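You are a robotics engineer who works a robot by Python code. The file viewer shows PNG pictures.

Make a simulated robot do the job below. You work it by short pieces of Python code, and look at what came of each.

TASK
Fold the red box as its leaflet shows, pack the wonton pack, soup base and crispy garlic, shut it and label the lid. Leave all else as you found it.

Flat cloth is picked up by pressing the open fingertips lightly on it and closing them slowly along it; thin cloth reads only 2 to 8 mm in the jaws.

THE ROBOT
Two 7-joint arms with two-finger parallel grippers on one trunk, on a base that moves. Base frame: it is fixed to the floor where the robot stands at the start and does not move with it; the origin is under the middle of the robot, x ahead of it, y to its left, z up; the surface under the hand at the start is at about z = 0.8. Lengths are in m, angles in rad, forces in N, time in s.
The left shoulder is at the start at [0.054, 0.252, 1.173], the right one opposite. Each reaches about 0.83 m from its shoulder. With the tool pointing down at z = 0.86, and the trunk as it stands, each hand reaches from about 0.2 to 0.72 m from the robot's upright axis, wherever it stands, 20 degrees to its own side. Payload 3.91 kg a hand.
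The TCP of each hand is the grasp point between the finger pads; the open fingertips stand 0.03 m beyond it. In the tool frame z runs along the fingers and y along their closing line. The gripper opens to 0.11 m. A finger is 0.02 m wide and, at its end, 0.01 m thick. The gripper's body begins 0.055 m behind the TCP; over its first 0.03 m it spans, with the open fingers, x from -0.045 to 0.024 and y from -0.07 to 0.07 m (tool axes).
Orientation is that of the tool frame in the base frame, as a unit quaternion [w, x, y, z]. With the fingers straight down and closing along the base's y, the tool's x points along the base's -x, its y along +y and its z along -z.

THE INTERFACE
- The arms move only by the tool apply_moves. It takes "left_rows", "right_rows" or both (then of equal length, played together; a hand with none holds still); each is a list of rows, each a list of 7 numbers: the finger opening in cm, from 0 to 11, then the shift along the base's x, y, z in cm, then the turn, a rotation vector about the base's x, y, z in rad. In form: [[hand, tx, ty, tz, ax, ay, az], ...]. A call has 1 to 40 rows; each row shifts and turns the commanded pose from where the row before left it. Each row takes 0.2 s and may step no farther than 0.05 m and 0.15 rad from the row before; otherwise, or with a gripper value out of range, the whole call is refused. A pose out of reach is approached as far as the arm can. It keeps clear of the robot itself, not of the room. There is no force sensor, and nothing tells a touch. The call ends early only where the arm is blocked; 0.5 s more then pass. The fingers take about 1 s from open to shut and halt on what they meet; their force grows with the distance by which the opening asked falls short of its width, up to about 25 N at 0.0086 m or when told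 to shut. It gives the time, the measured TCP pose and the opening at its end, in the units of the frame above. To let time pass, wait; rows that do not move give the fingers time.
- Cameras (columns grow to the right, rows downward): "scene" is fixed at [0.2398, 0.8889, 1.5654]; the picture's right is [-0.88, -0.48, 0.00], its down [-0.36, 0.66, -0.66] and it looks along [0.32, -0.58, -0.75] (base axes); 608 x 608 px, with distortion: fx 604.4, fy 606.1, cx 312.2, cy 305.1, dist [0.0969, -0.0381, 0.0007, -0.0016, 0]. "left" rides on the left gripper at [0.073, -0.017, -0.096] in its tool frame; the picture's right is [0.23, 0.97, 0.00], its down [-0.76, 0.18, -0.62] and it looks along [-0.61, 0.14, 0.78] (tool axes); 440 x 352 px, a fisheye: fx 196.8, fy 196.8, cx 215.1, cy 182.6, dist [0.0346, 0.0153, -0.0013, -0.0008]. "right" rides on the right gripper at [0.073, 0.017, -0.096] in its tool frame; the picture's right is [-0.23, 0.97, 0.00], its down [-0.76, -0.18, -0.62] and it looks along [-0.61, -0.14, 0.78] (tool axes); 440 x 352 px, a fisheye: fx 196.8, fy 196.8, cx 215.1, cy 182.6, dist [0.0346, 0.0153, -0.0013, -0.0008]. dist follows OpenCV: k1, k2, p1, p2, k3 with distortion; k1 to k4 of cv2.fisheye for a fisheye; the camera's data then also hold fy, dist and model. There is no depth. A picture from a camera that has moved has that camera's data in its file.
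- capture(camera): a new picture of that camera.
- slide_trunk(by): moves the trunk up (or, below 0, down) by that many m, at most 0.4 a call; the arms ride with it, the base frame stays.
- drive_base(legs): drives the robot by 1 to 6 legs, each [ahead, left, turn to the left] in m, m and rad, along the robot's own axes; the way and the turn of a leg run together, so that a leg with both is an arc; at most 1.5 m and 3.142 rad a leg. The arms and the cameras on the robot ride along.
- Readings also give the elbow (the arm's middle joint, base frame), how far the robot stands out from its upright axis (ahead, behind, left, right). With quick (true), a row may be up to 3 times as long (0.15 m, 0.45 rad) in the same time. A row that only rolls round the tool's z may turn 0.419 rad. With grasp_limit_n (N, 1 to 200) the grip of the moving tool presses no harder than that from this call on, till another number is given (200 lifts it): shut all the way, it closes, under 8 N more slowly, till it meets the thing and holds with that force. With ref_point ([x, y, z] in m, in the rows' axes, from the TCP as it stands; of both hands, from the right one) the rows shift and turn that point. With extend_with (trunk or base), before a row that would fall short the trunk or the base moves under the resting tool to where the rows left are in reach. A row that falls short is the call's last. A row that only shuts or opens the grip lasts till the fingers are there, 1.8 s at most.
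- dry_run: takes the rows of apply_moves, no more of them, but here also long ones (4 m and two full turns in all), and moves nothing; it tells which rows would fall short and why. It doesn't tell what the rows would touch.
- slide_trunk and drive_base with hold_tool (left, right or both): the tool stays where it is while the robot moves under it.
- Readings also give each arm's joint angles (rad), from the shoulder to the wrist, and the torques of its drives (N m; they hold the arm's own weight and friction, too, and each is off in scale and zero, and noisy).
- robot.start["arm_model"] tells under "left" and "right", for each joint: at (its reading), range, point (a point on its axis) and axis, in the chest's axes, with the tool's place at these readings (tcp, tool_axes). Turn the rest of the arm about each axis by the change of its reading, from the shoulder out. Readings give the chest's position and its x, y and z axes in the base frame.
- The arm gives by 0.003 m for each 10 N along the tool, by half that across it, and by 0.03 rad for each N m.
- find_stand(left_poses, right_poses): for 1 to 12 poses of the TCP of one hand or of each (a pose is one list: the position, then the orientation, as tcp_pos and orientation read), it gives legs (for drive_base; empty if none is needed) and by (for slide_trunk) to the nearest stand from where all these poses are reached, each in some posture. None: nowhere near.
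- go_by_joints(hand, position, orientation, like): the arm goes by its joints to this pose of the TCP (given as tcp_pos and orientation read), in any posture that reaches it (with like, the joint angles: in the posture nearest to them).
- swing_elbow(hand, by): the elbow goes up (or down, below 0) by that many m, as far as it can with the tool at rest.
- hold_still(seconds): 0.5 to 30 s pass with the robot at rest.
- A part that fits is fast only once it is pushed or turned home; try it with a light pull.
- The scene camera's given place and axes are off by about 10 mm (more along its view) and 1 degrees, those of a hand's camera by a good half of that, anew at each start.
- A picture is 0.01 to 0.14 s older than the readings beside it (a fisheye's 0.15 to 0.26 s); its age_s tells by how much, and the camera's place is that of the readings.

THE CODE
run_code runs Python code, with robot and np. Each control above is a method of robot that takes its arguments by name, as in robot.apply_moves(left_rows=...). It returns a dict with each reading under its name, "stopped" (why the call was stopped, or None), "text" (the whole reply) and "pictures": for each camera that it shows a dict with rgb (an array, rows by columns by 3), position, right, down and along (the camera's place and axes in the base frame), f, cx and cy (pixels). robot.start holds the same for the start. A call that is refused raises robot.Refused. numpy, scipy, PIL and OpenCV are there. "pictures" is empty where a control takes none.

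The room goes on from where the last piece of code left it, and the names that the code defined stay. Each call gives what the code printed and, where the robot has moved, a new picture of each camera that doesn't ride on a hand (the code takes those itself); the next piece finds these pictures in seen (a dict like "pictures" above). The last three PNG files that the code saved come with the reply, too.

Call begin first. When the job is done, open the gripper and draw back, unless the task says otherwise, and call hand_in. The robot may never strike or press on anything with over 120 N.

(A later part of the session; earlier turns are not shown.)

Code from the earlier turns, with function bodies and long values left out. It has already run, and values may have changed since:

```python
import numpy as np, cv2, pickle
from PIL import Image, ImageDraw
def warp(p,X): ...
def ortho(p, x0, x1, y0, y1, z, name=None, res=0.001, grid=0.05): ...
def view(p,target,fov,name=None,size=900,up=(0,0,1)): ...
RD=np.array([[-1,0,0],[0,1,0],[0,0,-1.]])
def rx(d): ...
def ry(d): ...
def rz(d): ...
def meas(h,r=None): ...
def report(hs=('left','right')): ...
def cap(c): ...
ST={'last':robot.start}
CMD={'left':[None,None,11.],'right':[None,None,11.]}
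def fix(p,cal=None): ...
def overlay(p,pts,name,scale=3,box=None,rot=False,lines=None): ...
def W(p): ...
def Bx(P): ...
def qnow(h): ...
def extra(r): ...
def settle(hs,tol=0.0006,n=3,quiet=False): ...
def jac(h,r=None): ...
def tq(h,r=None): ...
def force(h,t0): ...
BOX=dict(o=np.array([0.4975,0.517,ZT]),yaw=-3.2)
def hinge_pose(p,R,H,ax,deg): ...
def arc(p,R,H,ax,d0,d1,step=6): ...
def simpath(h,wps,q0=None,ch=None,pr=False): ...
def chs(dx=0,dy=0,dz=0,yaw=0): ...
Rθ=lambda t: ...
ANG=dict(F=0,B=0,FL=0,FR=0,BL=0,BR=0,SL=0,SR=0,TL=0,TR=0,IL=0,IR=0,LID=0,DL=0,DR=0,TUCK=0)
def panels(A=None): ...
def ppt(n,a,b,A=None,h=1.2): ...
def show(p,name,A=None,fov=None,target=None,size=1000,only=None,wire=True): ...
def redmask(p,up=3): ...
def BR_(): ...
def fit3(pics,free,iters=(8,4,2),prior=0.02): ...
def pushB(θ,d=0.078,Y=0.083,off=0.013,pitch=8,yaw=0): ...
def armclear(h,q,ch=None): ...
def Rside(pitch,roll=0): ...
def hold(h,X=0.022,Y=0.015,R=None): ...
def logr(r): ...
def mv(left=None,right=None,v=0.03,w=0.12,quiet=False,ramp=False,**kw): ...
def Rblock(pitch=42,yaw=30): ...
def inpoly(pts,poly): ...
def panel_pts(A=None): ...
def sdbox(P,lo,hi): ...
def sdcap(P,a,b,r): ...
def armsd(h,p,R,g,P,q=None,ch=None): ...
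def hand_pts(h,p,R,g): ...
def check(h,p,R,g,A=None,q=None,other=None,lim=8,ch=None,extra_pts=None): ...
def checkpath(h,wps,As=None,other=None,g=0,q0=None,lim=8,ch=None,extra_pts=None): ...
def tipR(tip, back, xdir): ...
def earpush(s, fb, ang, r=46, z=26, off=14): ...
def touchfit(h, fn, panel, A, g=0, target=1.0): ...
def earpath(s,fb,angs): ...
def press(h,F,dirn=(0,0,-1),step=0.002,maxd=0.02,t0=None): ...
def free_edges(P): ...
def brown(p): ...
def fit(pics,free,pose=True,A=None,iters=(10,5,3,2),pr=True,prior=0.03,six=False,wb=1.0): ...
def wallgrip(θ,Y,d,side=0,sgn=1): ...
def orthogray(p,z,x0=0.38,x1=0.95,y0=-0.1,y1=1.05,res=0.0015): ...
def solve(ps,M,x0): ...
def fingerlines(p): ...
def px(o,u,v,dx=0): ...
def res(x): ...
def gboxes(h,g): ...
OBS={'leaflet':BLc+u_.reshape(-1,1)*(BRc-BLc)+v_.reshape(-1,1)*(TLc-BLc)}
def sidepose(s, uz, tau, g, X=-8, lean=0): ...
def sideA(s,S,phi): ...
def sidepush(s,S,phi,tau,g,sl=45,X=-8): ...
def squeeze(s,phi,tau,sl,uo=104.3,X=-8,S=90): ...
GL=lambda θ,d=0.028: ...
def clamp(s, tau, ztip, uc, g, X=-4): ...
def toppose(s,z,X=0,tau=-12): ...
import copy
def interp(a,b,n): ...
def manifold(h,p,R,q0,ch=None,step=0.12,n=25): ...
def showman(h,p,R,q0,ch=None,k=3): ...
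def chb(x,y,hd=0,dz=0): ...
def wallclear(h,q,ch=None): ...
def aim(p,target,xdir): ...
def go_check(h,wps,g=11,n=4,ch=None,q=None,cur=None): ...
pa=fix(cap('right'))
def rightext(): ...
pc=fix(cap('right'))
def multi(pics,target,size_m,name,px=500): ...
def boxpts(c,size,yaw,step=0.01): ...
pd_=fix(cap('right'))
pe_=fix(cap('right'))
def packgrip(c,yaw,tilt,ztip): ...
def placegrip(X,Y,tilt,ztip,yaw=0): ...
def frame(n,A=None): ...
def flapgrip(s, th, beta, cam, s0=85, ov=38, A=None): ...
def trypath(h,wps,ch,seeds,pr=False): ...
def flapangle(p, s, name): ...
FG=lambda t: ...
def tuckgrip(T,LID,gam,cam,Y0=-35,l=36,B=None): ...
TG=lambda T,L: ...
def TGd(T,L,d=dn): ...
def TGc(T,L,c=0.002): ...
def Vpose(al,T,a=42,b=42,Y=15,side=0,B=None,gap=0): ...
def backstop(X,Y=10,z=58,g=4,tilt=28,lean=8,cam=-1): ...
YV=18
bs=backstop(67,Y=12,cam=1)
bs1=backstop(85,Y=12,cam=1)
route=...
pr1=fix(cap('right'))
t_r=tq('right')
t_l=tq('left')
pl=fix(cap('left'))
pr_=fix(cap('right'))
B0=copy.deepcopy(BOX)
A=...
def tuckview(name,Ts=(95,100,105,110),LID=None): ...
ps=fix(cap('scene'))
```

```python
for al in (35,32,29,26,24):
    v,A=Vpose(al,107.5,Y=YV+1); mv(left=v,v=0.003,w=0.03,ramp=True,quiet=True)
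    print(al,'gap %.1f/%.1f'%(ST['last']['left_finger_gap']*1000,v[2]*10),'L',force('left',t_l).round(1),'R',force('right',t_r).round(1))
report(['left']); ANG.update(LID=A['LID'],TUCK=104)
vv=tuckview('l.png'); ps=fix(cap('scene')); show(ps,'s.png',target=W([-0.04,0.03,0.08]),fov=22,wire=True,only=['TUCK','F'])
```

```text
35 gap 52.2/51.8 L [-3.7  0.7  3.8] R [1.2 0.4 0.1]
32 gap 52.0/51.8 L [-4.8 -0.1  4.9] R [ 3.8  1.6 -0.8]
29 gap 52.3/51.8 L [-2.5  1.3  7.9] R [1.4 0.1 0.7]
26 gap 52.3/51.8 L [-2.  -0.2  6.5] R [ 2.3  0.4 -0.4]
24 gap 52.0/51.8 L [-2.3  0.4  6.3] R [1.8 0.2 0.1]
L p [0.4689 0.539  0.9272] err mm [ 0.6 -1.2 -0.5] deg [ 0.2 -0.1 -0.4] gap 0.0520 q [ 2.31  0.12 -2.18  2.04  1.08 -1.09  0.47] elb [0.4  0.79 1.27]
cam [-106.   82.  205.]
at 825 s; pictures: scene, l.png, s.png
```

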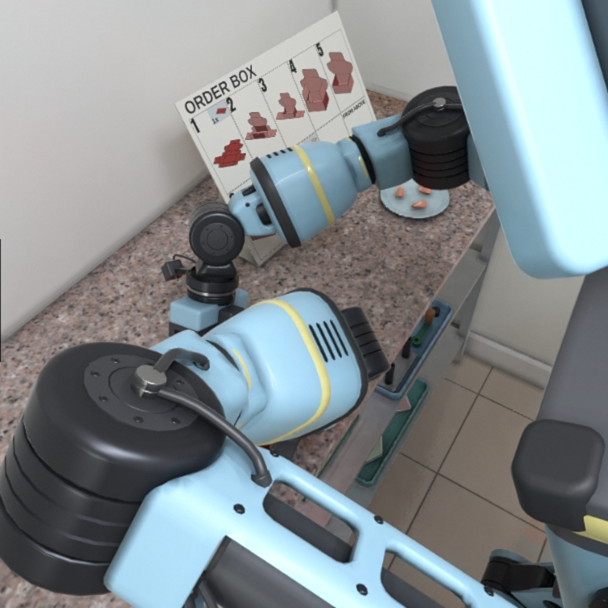

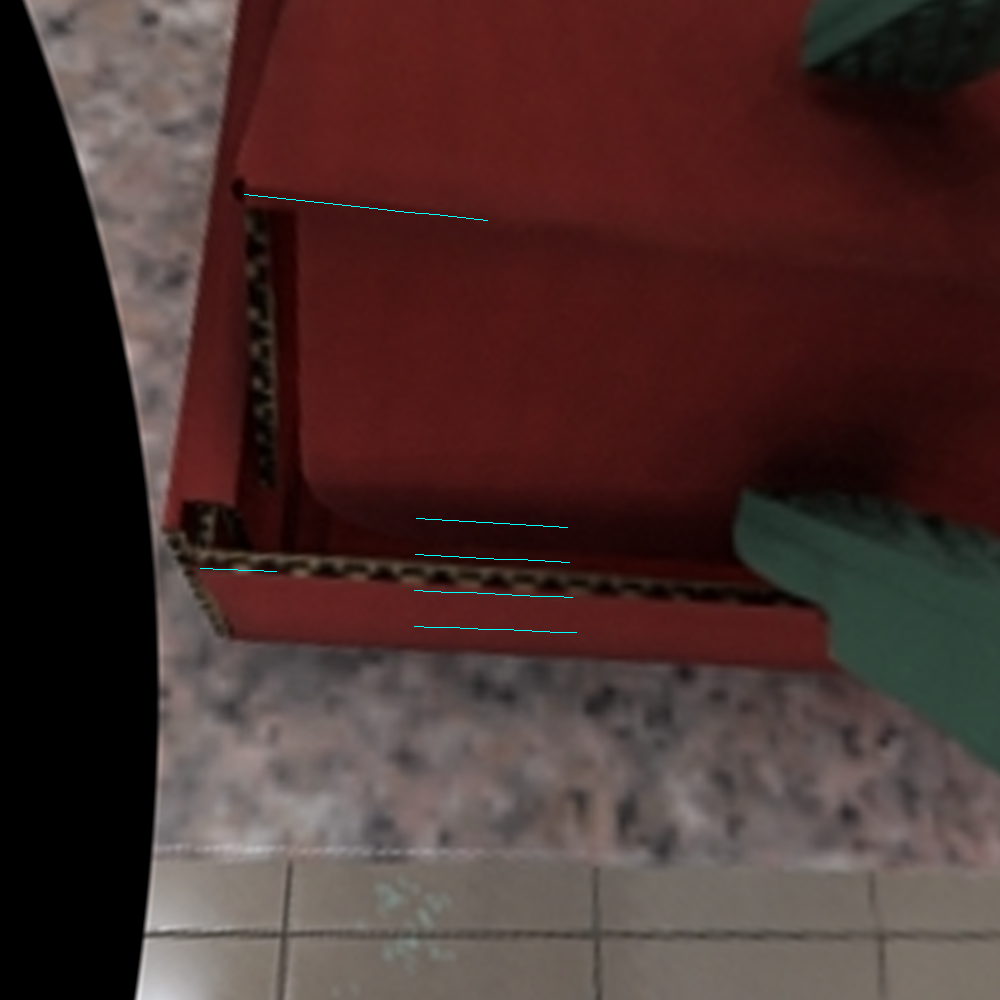

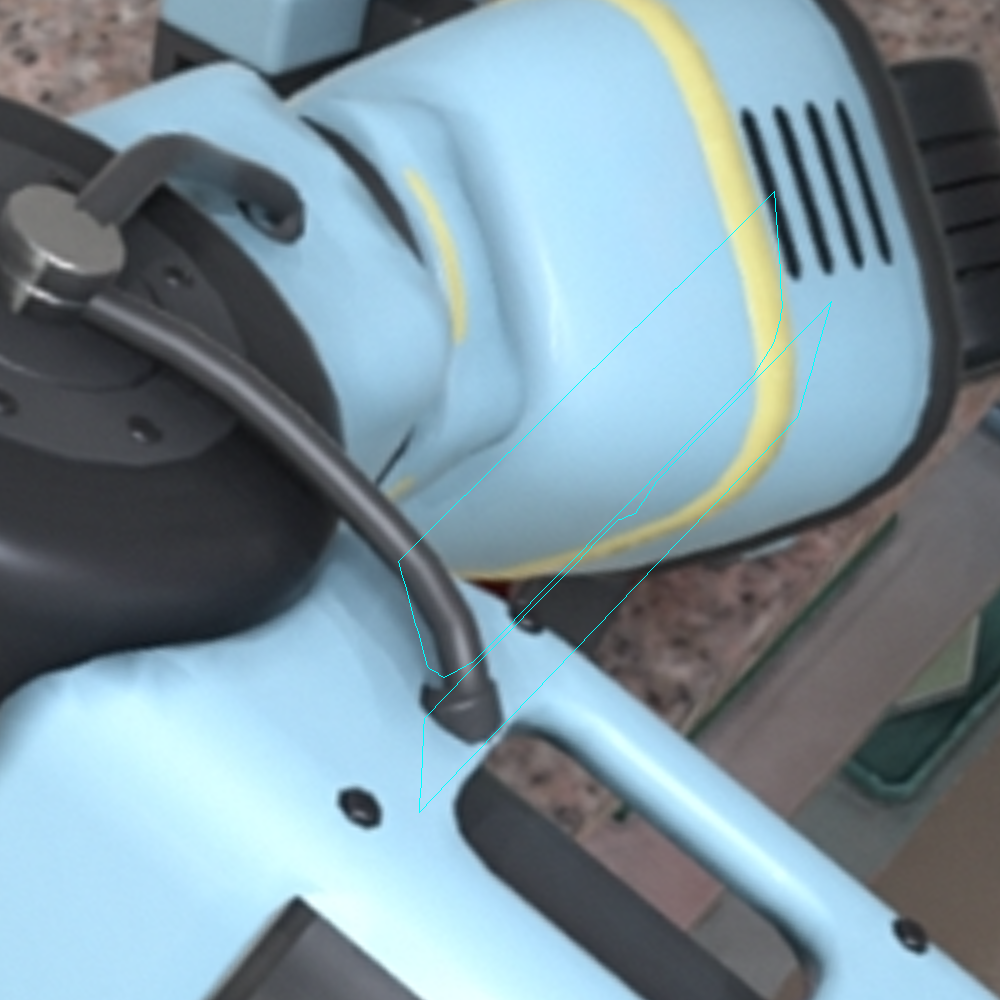

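```python
def Apose(al,tilt,g,a=42,Y=19,dz=0):
    A={'LID':180-ANG['B']-al}; PA=Bx(ppt('LID',270-a,Y,A,h=-0.1))*1000+[0,0,dz]; t=np.radians(tilt)
    d=np.array([np.cos(t),0,np.sin(t)]); up=np.array([-np.sin(t),0,np.cos(t)]); p,R=tipR(PA-d*g*5,up,[0,1,0]); return p,R,g
Rm=BR_().T@CMD['left'][1]; tl=np.degrees(np.arctan2(Rm[0,2],-Rm[2,2])); print('tilt',tl,(Apose(24,tl,5.18)[0]-CMD['left'][0]).round(4))
mv(left=[Apose(24,25,5.8),Apose(24,20,6.6),Apose(24,10,8.0)],v=0.003,w=0.03,ramp=True); print('L',force('left',t_l).round(1))
mv(right=backstop(72,Y=13,cam=1),v=0.005,quiet=True)
pl=fix(cap('left')); show(pl,'l0.png',target=W([-0.03,0.03,0.08]),fov=90,wire=False)
for al in (20,16,12,8):
    mv(left=Apose(al,8,8.0),v=0.003,quiet=True); pm,Rm=meas('left'); print(al,'L',force('left',t_l).round(1),'err',((pm-CMD['left'][0])*1000).round(1))
ANG.update(LID=180-ANG['B']-8,TUCK=92)
pl=fix(cap('left')); show(pl,'l.png',target=W([-0.03,0.03,0.08]),fov=90,wire=True,only=['LID','F']); pr_=fix(cap('right')); show(pr_,'r.png',wire=True,only=['LID','B'])
```

```text
tilt 29.75000000000009 [-0.  0. -0.]
L p [0.4604 0.5396 0.9366] err mm [-0.6 -1.1 -0.5] deg [-0.1 -0.1 -0.3] gap 0.0797 q [ 2.27  0.18 -2.09  1.88  1.56 -1.05  0.04] elb [0.4  0.82 1.27]
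L [0.1 0.9 3.5]
20 L [-0.   2.1  6.5] err [ 0.1 -1.3  1.3]
16 L [1.5 1.3 5.5] err [-1.1  0.4  0.7]
12 L [0.9 2.  4.2] err [-0.4 -0.5  0.8]
8 L [0.9 1.7 5. ] err [ 0.  -1.3  2.1]
at 833 s; pictures: scene, l0.png, l.png, r.png
```

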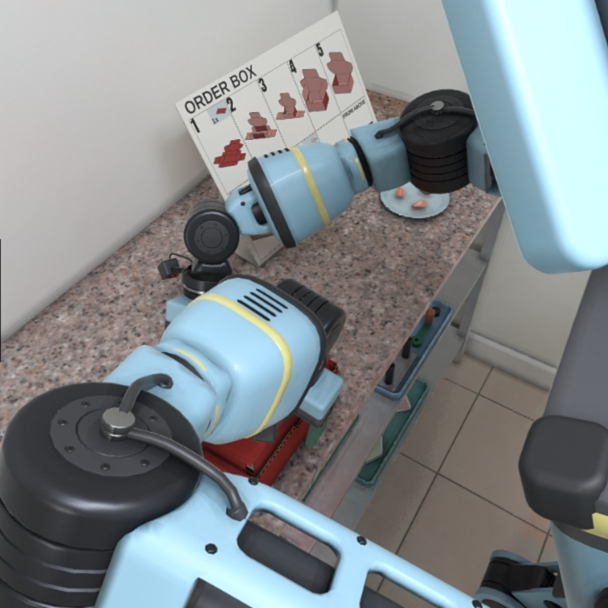

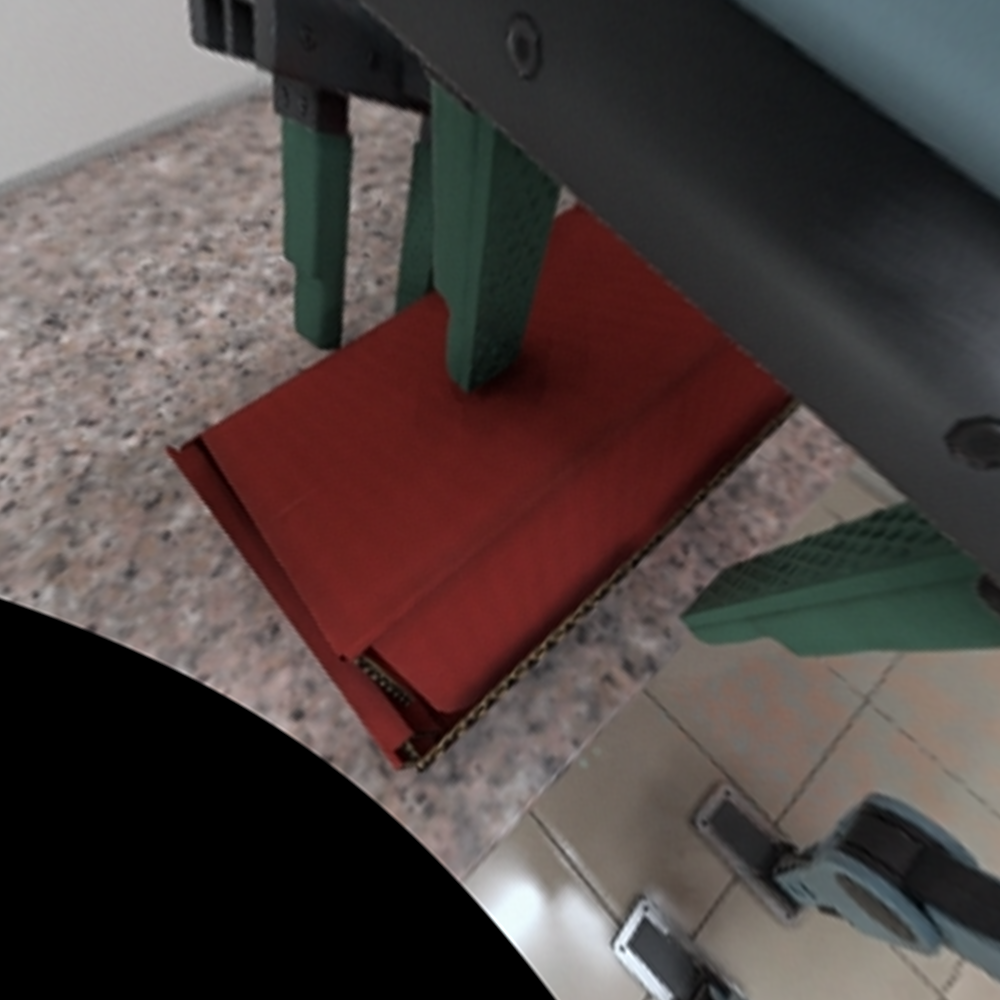

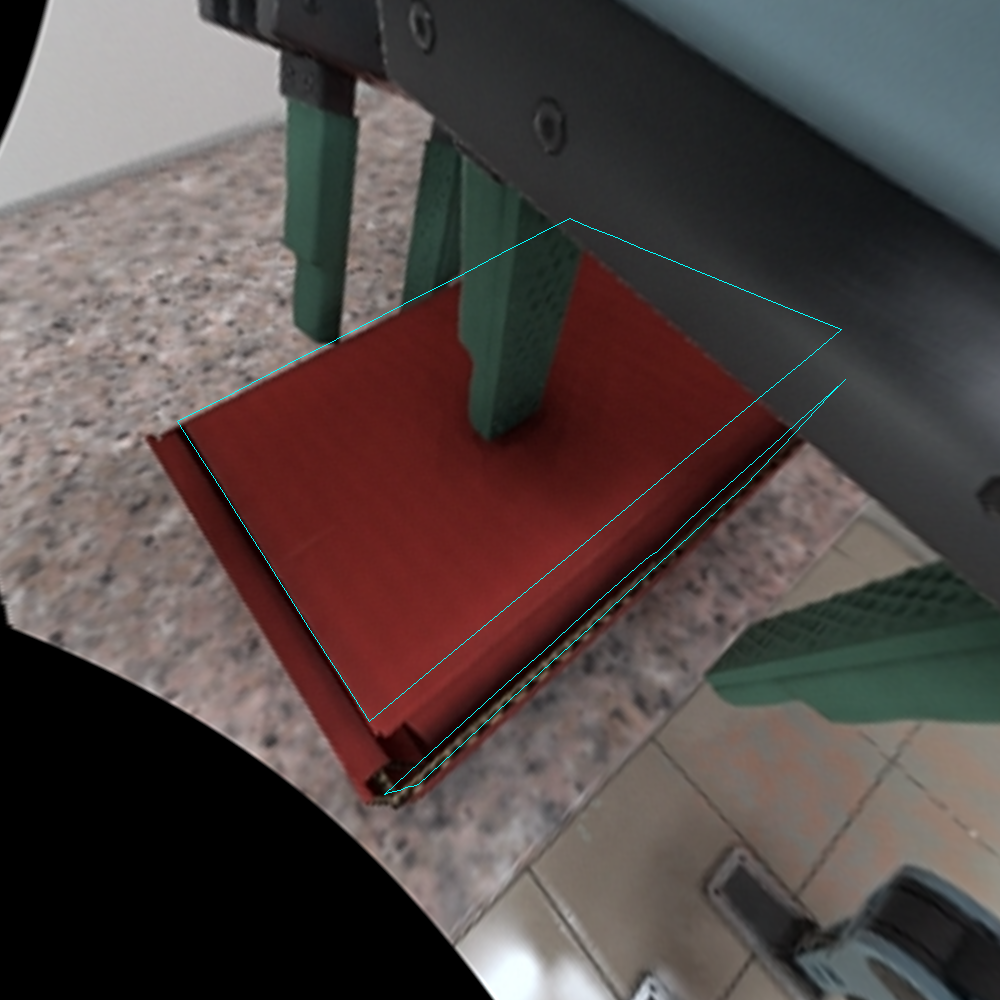

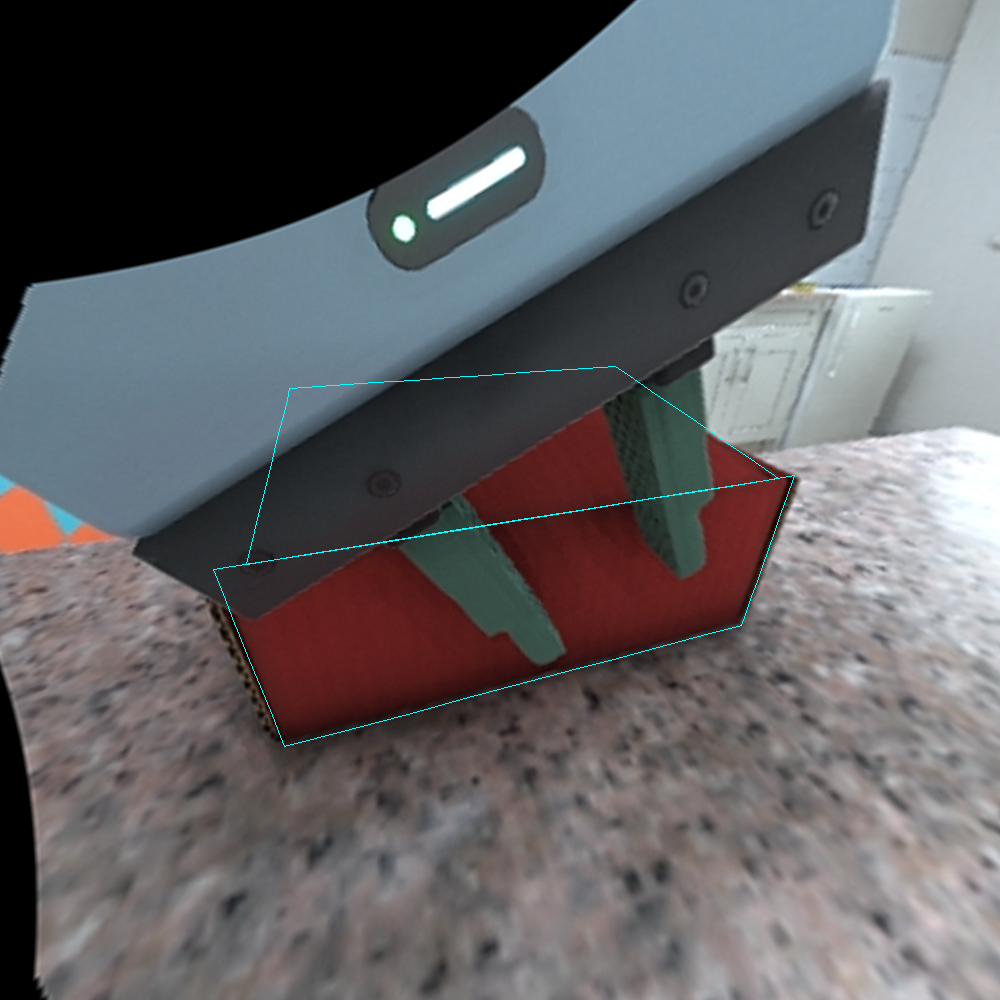

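```python
Rv=tipR([-15,-215,85],[0,-0.72,0.69],[0,-1,0])
route=[bs1,(W([0.11,-0.14,0.15]),bs[1],8),(W([0.05,-0.22,0.16]),rx(30)@rz(125)@RD,11),(Rv[0],Rv[1],11)]
cur=CMD['right'][:2]; P=[]
for wp in route: P+=interp(cur,wp,2); cur=wp
checkpath('right',P[1:],other=('left',CMD['left'][0],CMD['left'][1],8),g=11,extra_pts=OBS,lim=15)
mv(right=route,v=0.02,quiet=True); settle('right')
for al in (5,3,1.5,0,-1.5,-3,-4.5,-6,-7.5,-9):
    mv(left=Apose(al,8,8.0),v=0.003,quiet=True); pm,Rm=meas('left'); f=force('left',t_l); e=(pm-CMD['left'][0])*1000
    print(al,'L',f.round(1),'err',e.round(1),'contact z %.1f'%(Bx(ppt('LID',228,19,{'LID':180-ANG['B']-al},h=-0.1))[2]*1000+e[2]))
    if f[2]>16: break
ANG.update(LID=180-ANG['B'],TUCK=88)
pr_=fix(cap('right')); show(pr_,'r.png',wire=False,fov=60); pl=fix(cap('left')); show(pl,'l.png',target=W([-0.03,0.03,0.08]),fov=90,wire=False)
```

```text
0 q [ 1.7  0.2 -1.5  0.9  1.9 -1.2 -2.5] m 0.51  []
1 q [ 1.7  0.4 -1.4  1.1  1.8 -1.3 -2.5] m 0.50  []
2 q [ 1.7  0.5 -1.3  1.1  1.8 -1.4 -2.6] m 0.45  []
3 q [ 1.6  0.7 -1.3  1.4  1.8 -1.4 -2. ] m 0.64  []
4 q [ 1.6  0.9 -1.2  1.6  1.8 -1.3 -1.6] m 0.70  []
5 q [ 1.4  1.  -1.2  1.7  1.9 -1.2 -1.3] m 0.82  []
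6 q [ 1.3  1.1 -1.1  1.8  2.  -1.  -1.1] m 0.74  []
R p [0.4883 0.2824 0.9067] err mm [ 1.  -0.6  0.9] deg [-0.4  0.  -0.3] gap 0.1098 q [ 1.95  1.12 -1.94  1.81  2.3  -0.76 -1.31] elb [ 0.24 -0.02  1.16]
5 L [2.2 1.9 4.5] err [-1.3 -0.4  1. ] contact z 88.8
3 L [0.8 1.8 5.6] err [-0.4 -0.6  2. ] contact z 86.9
1.5 L [0.1 2.3 4.8] err [-1.6 -1.1  1. ] contact z 83.7
0 L [-0.7  0.3  5.1] err [-1.6 -1.5 -0.7] contact z 79.8
-1.5 L [0.5 1.  4.4] err [-1.1 -0.5  0.1] contact z 78.4
-3 L [ 0.5 -1.   3.6] err [-0.5  0.3 -0.6] contact z 75.5
-4.5 L [-0.5  2.6  7.9] err [-0.4  0.2  1.2] contact z 75.1
-6 L [-1.9  4.7 12.2] err [-1.1 -0.2  4.9] contact z 76.6
-7.5 L [-0.   1.7 13. ] err [-1.5 -0.3  6.6] contact z 76.1
-9 L [-1.5  5.3 19.9] err [-0.5  0.3  7.4] contact z 74.8
at 845 s; pictures: scene, r.png, l.png
```

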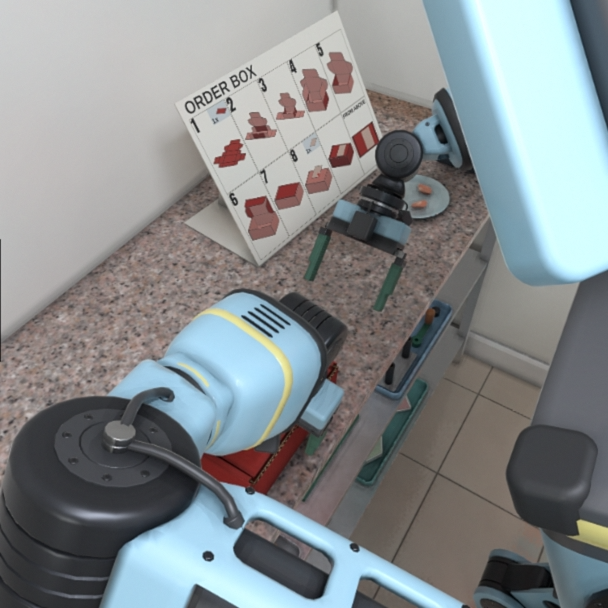

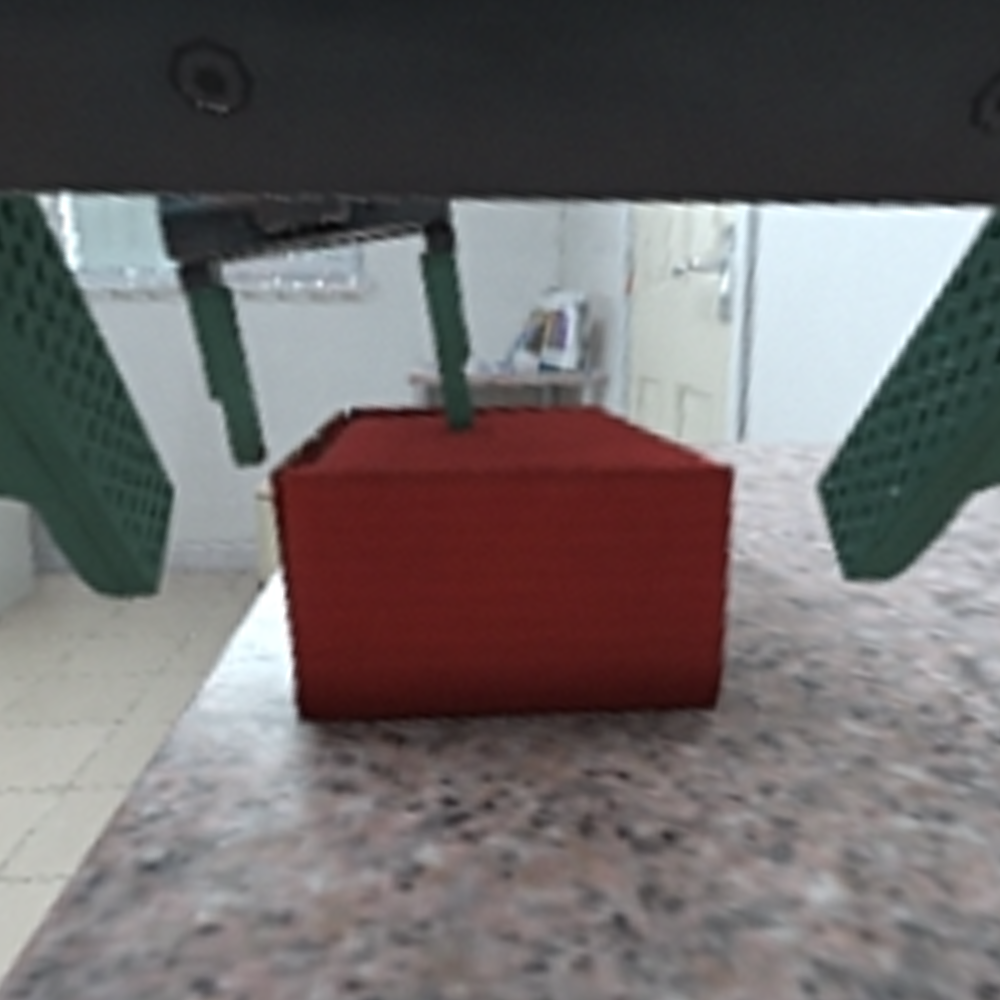

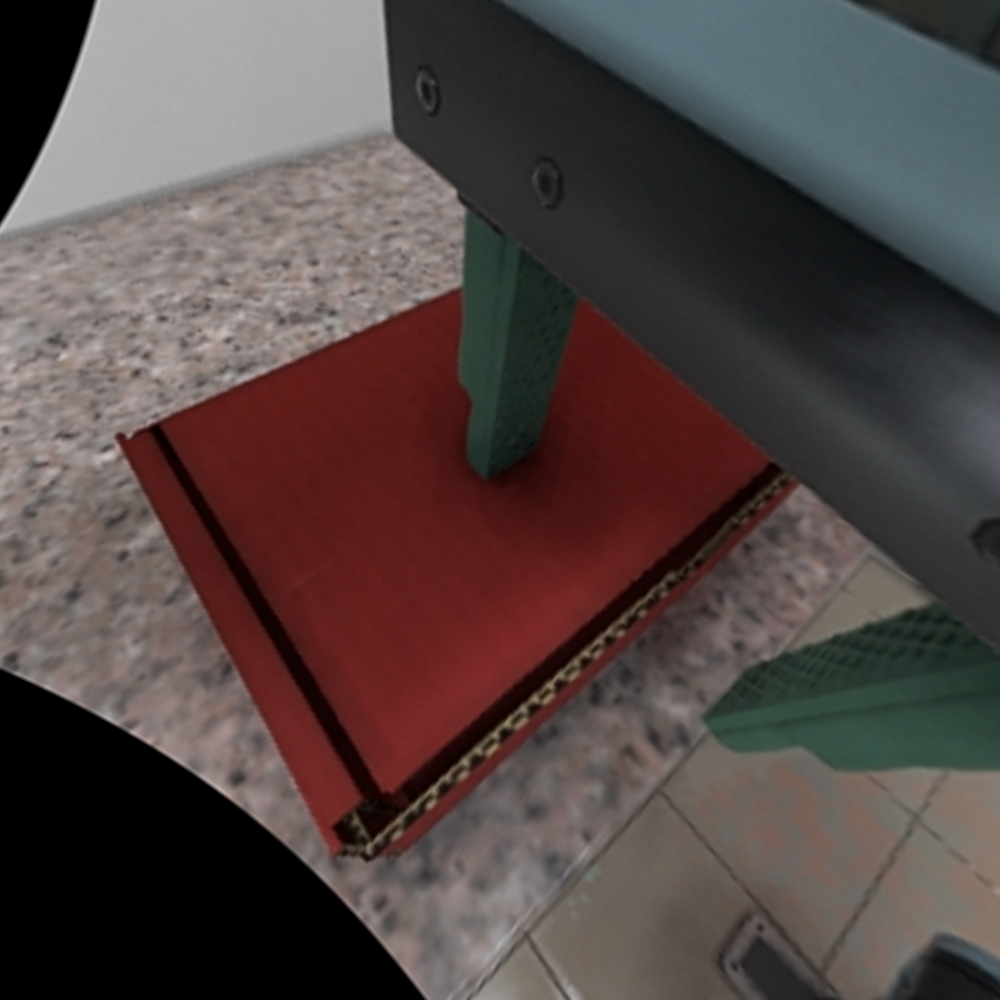

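```python
mv(left=Apose(-2,8,8.0),v=0.003,quiet=True)
mv(left=Apose(-2,8,8.0,dz=12),v=0.003); print(force('left',t_l).round(1))
pr1=fix(cap('right')); show(pr1,'r1.png',wire=False,fov=50)
mv(left=Apose(-2,8,8.0,dz=40),v=0.006,quiet=True)
r=robot.hold_still(seconds=5); ST['last']=r
pr_=fix(cap('right')); show(pr_,'r.png',wire=False,fov=50); pl=fix(cap('left')); show(pl,'l.png',target=W([-0.03,0.03,0.08]),fov=90,wire=False)
```

```text
L p [0.4538 0.5399 0.9142] err mm [-0.3 -1.2  0.5] deg [-0.3 -0.2 -0.1] gap 0.0798 q [ 2.24  0.18 -2.09  1.88  1.54 -1.05  0.04] elb [0.4  0.81 1.25]
[ 1.2 -0.9  0.1]
at 854 s; pictures: scene, r1.png, r.png, l.png
```

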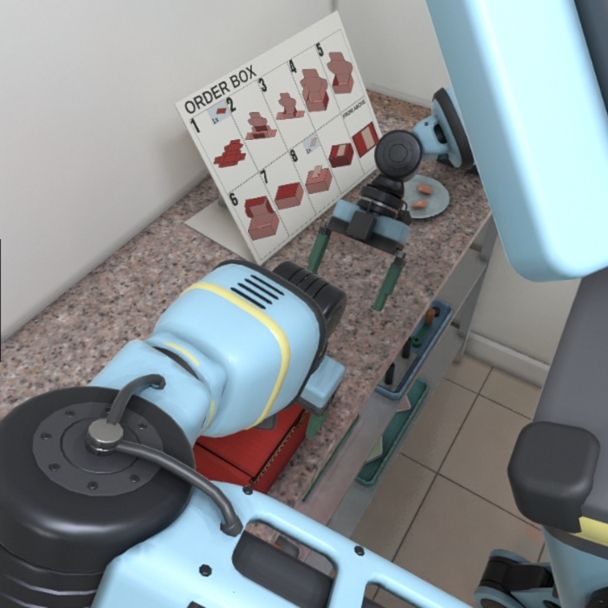

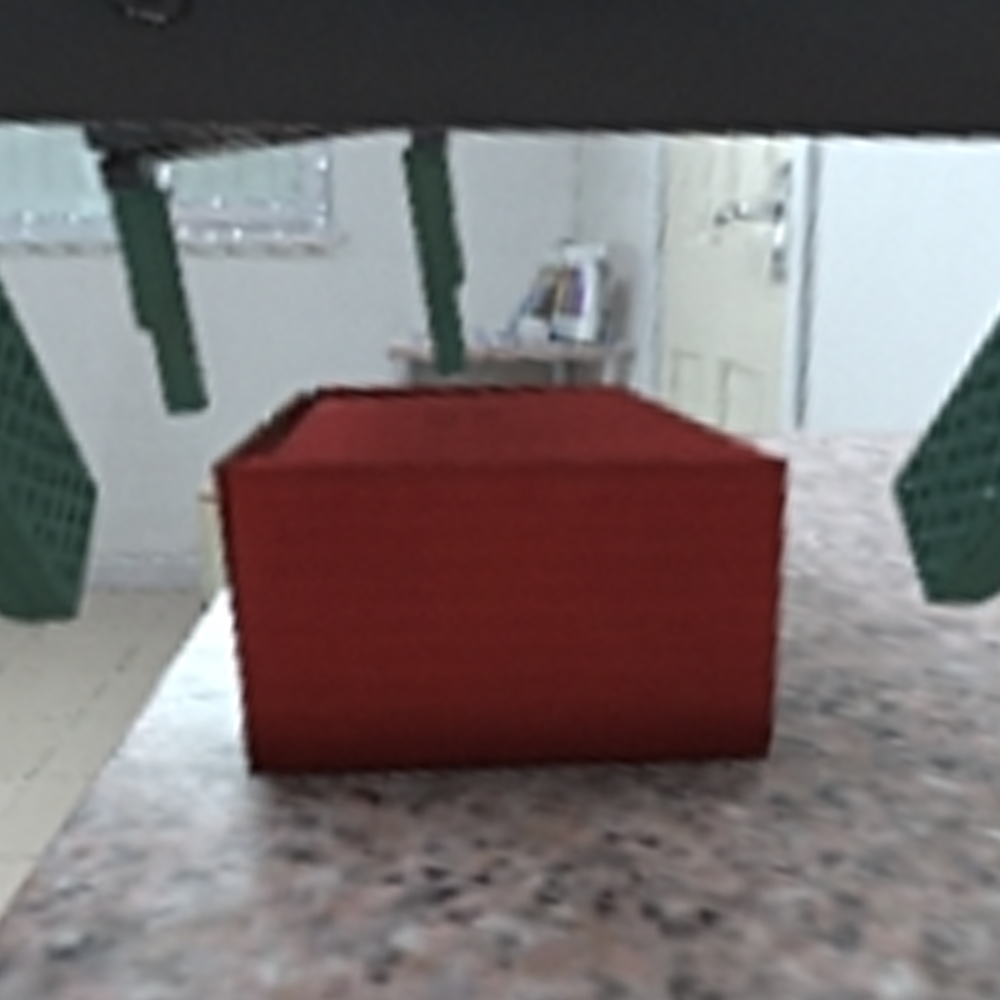

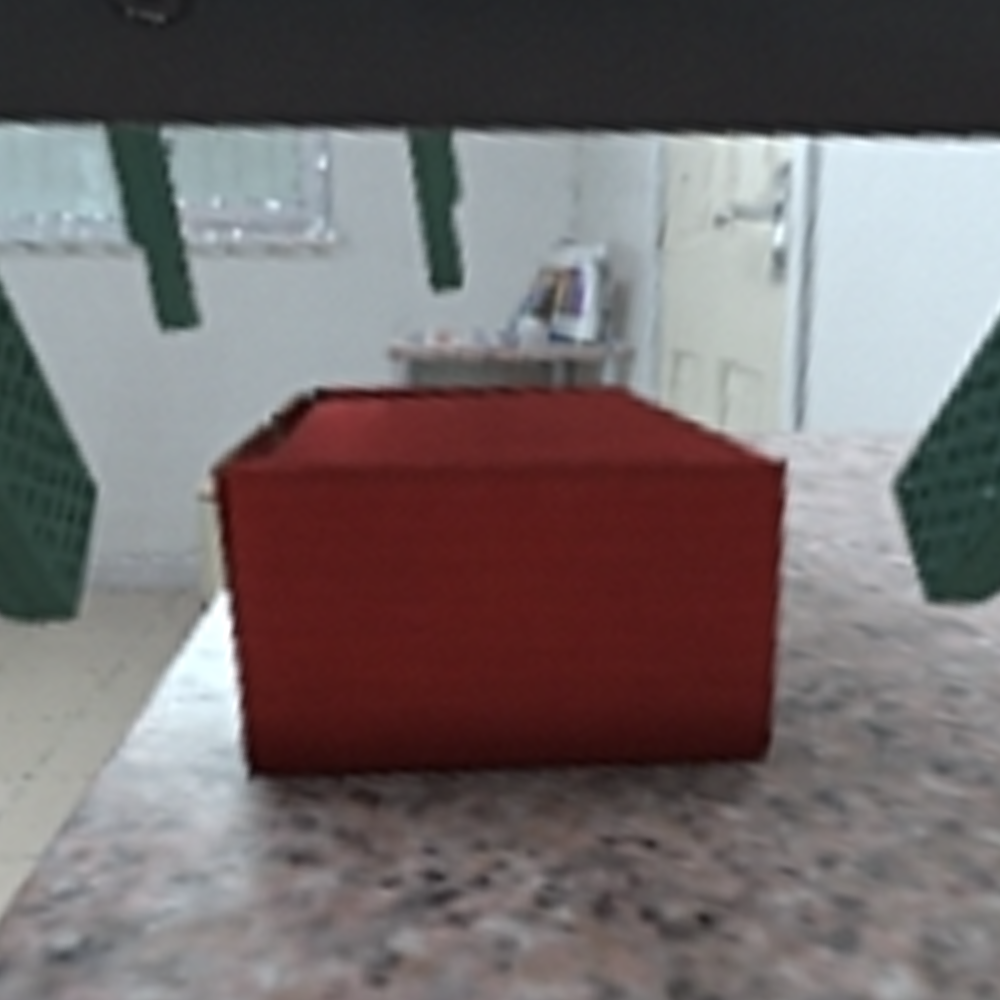

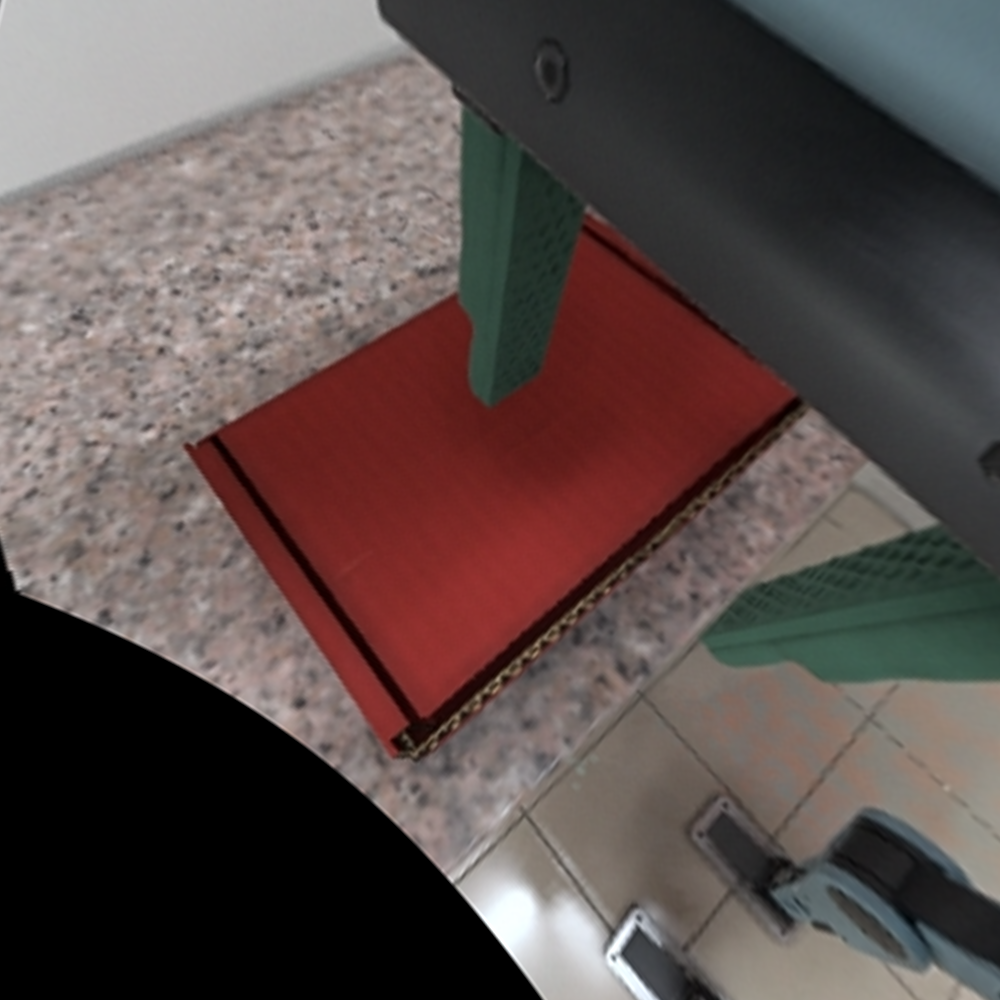

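```python
bl=np.array([0.683,0.240,0.8]); br=np.array([0.606,-0.169,0.8]); tl_=np.array([0.828,0.213,1.063])
eu=(br-bl)/np.linalg.norm(br-bl); ev=tl_-bl; ev-=eu*(ev@eu); ev/=np.linalg.norm(ev)
def leaf(p,u0,u1,v0,v1,res):
    us=np.arange(u0,u1,res); vs=np.arange(v1,v0,-res); U,V=np.meshgrid(us,vs); return warp(p,bl+U[...,None]*eu+V[...,None]*ev)
Image.fromarray(np.concatenate([leaf(pa,0.16,0.42,0.02,0.14,0.0002),leaf(pc,0.16,0.42,0.02,0.14,0.0002)],0)).save('lf.png')
Image.fromarray(np.concatenate([leaf(pa,0.32,0.42,0.04,0.12,0.0001),leaf(pc,0.32,0.42,0.04,0.12,0.0001)],0)).save('lf2.png')
v_=multi([pd_,pe_],[0.43,-0.265,0.88],0.2,'lab.png',700)
```

```text
at 854 s; pictures: lf.png, lf2.png, lab.png
```

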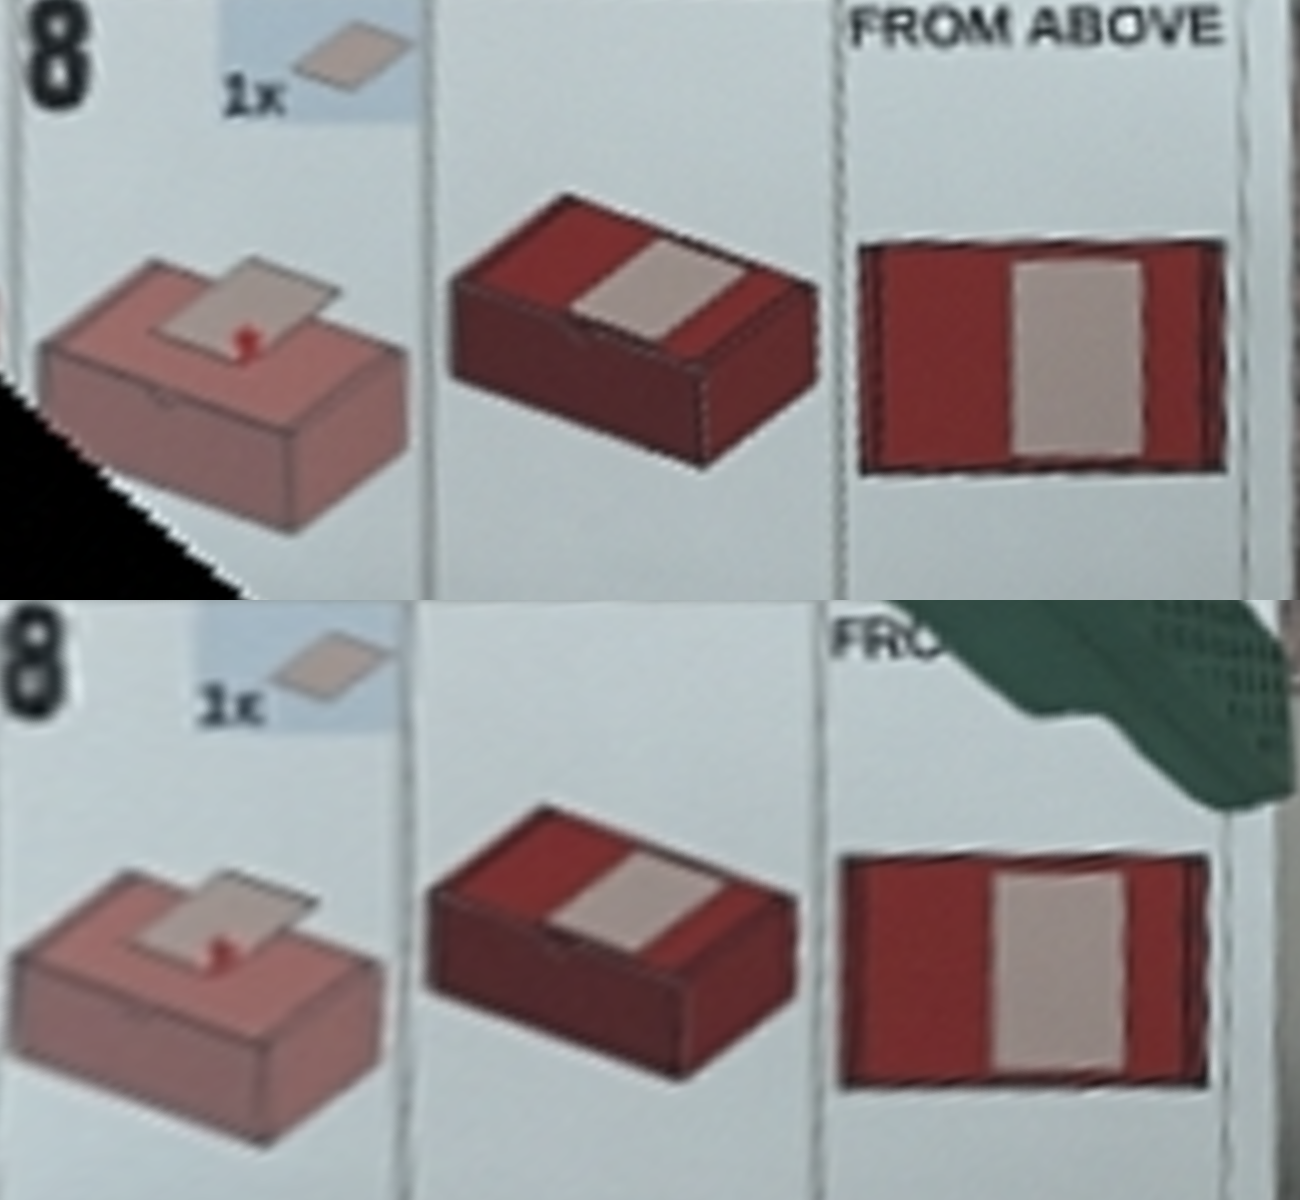

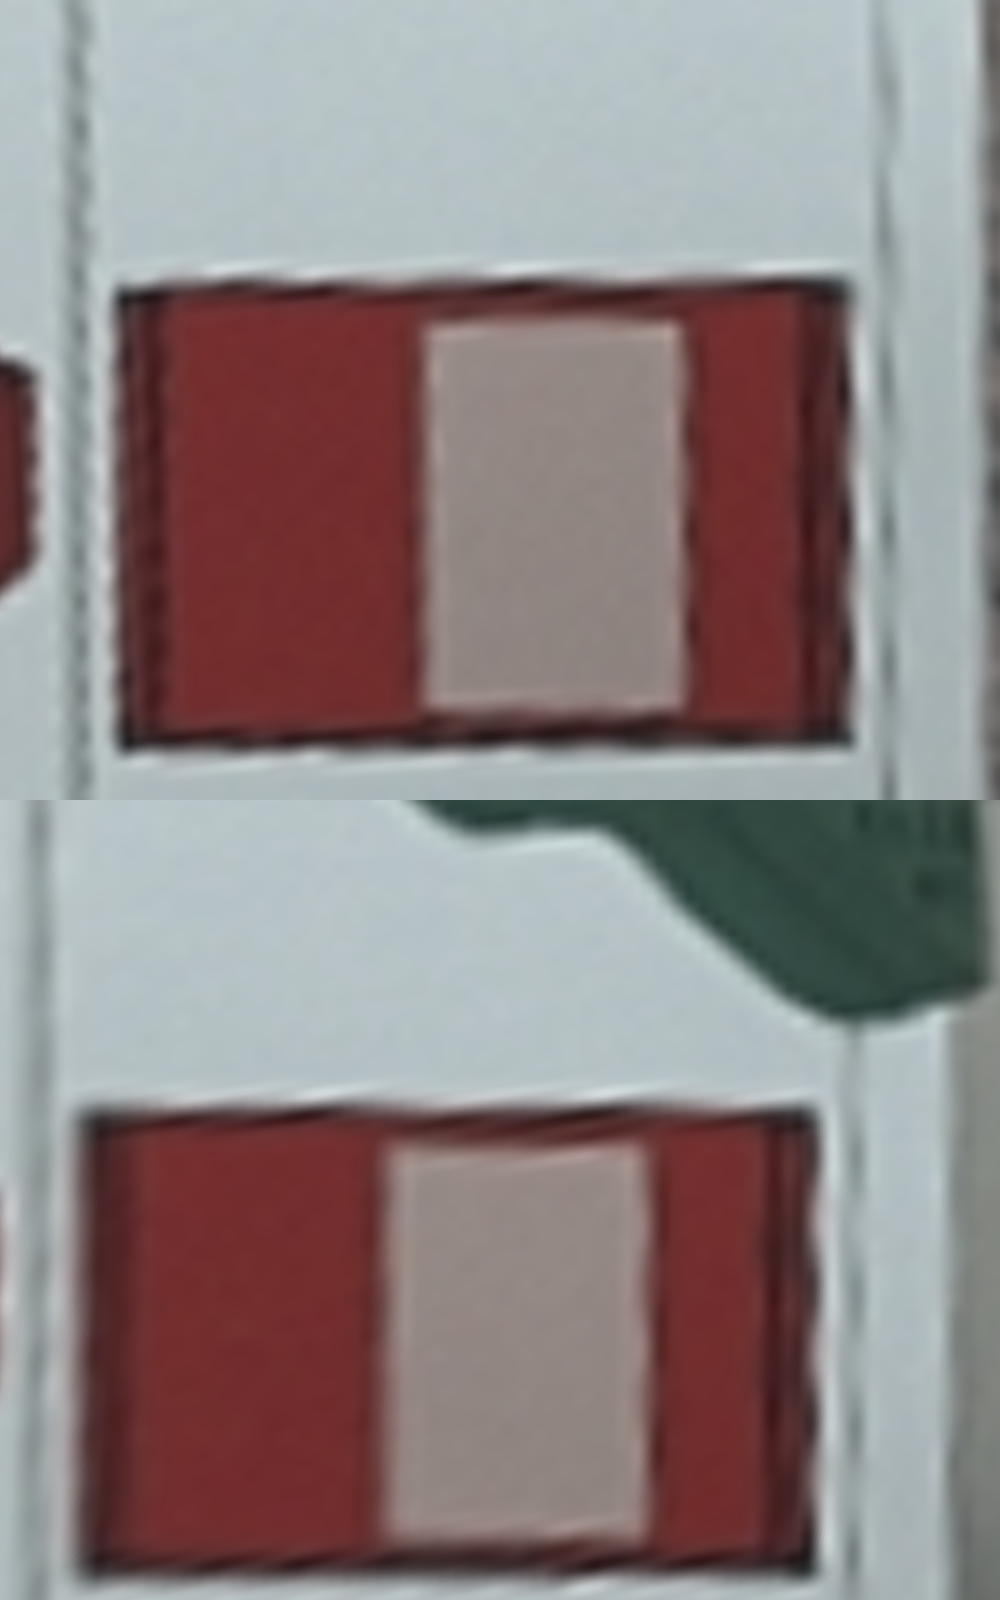

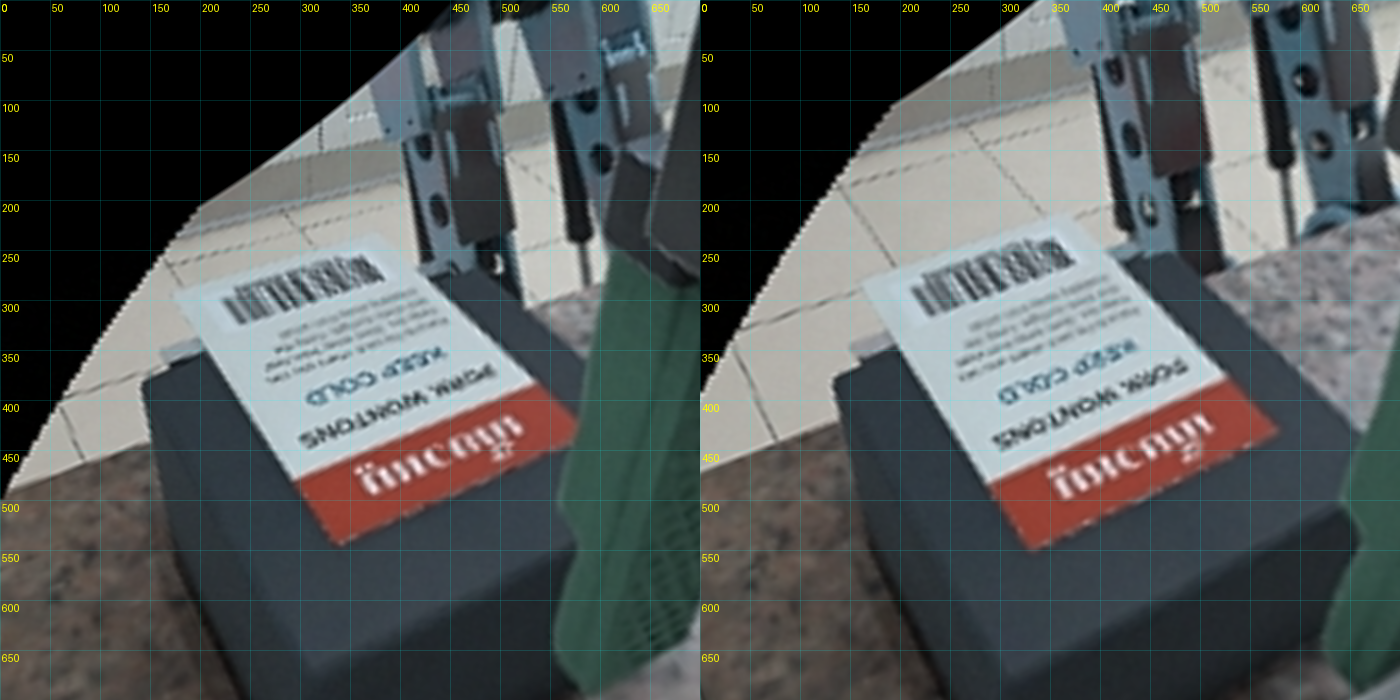

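```python
bx,by,_=ST['last']['robot x, y, heading']
mv(left=[(CMD['left'][0]+[0,0.03,0.06],None),(np.array([bx+0.43,by+0.17,1.03]),rz(-80)@RD,11)],right=[(CMD['right'][0]+[0,0,0.06],None),(np.array([bx+0.45,by-0.19,1.03]),rz(80)@RD,11)],v=0.03)
ps=fix(cap('scene')); pl=fix(cap('left')); pr_=fix(cap('right'))
ANG.update(B=90.5,LID=91.5,TUCK=88,F=86.5)
fit([ps,pl,pr_],['F','B']); show(ps,'s.png')
ims=[ortho(p,-1.2,0.6,-0.7,1.5,0.0,None,res=0.003) for p in (pl,pr_)]; Image.fromarray(np.concatenate(ims,1)).save('floor.png')
```

```text
L p [0.4537 0.6992 1.0298] err mm [ 0.6  0.8 -0.2] deg [-0.2 -0.4 -0.3] gap 0.1096 q [ 2.49  0.7  -2.05  2.05  1.86 -1.28 -0.17] elb [0.32 0.97 1.3 ]
R p [0.4736 0.3391 1.0314] err mm [0.5 0.7 1.4] deg [-0.1 -0.4  0. ] gap 0.1098 q [ 2.53  0.66 -2.12  1.96  1.91 -1.25 -0.28] elb [0.32 0.09 1.31]
box [0.5134 0.519  0.8   ] -3.13  {'F': 87.1, 'B': 92.2} n [187, 161, 152] [276, 80, 111] med px 0.66
at 857 s; pictures: scene, s.png, floor.png
```

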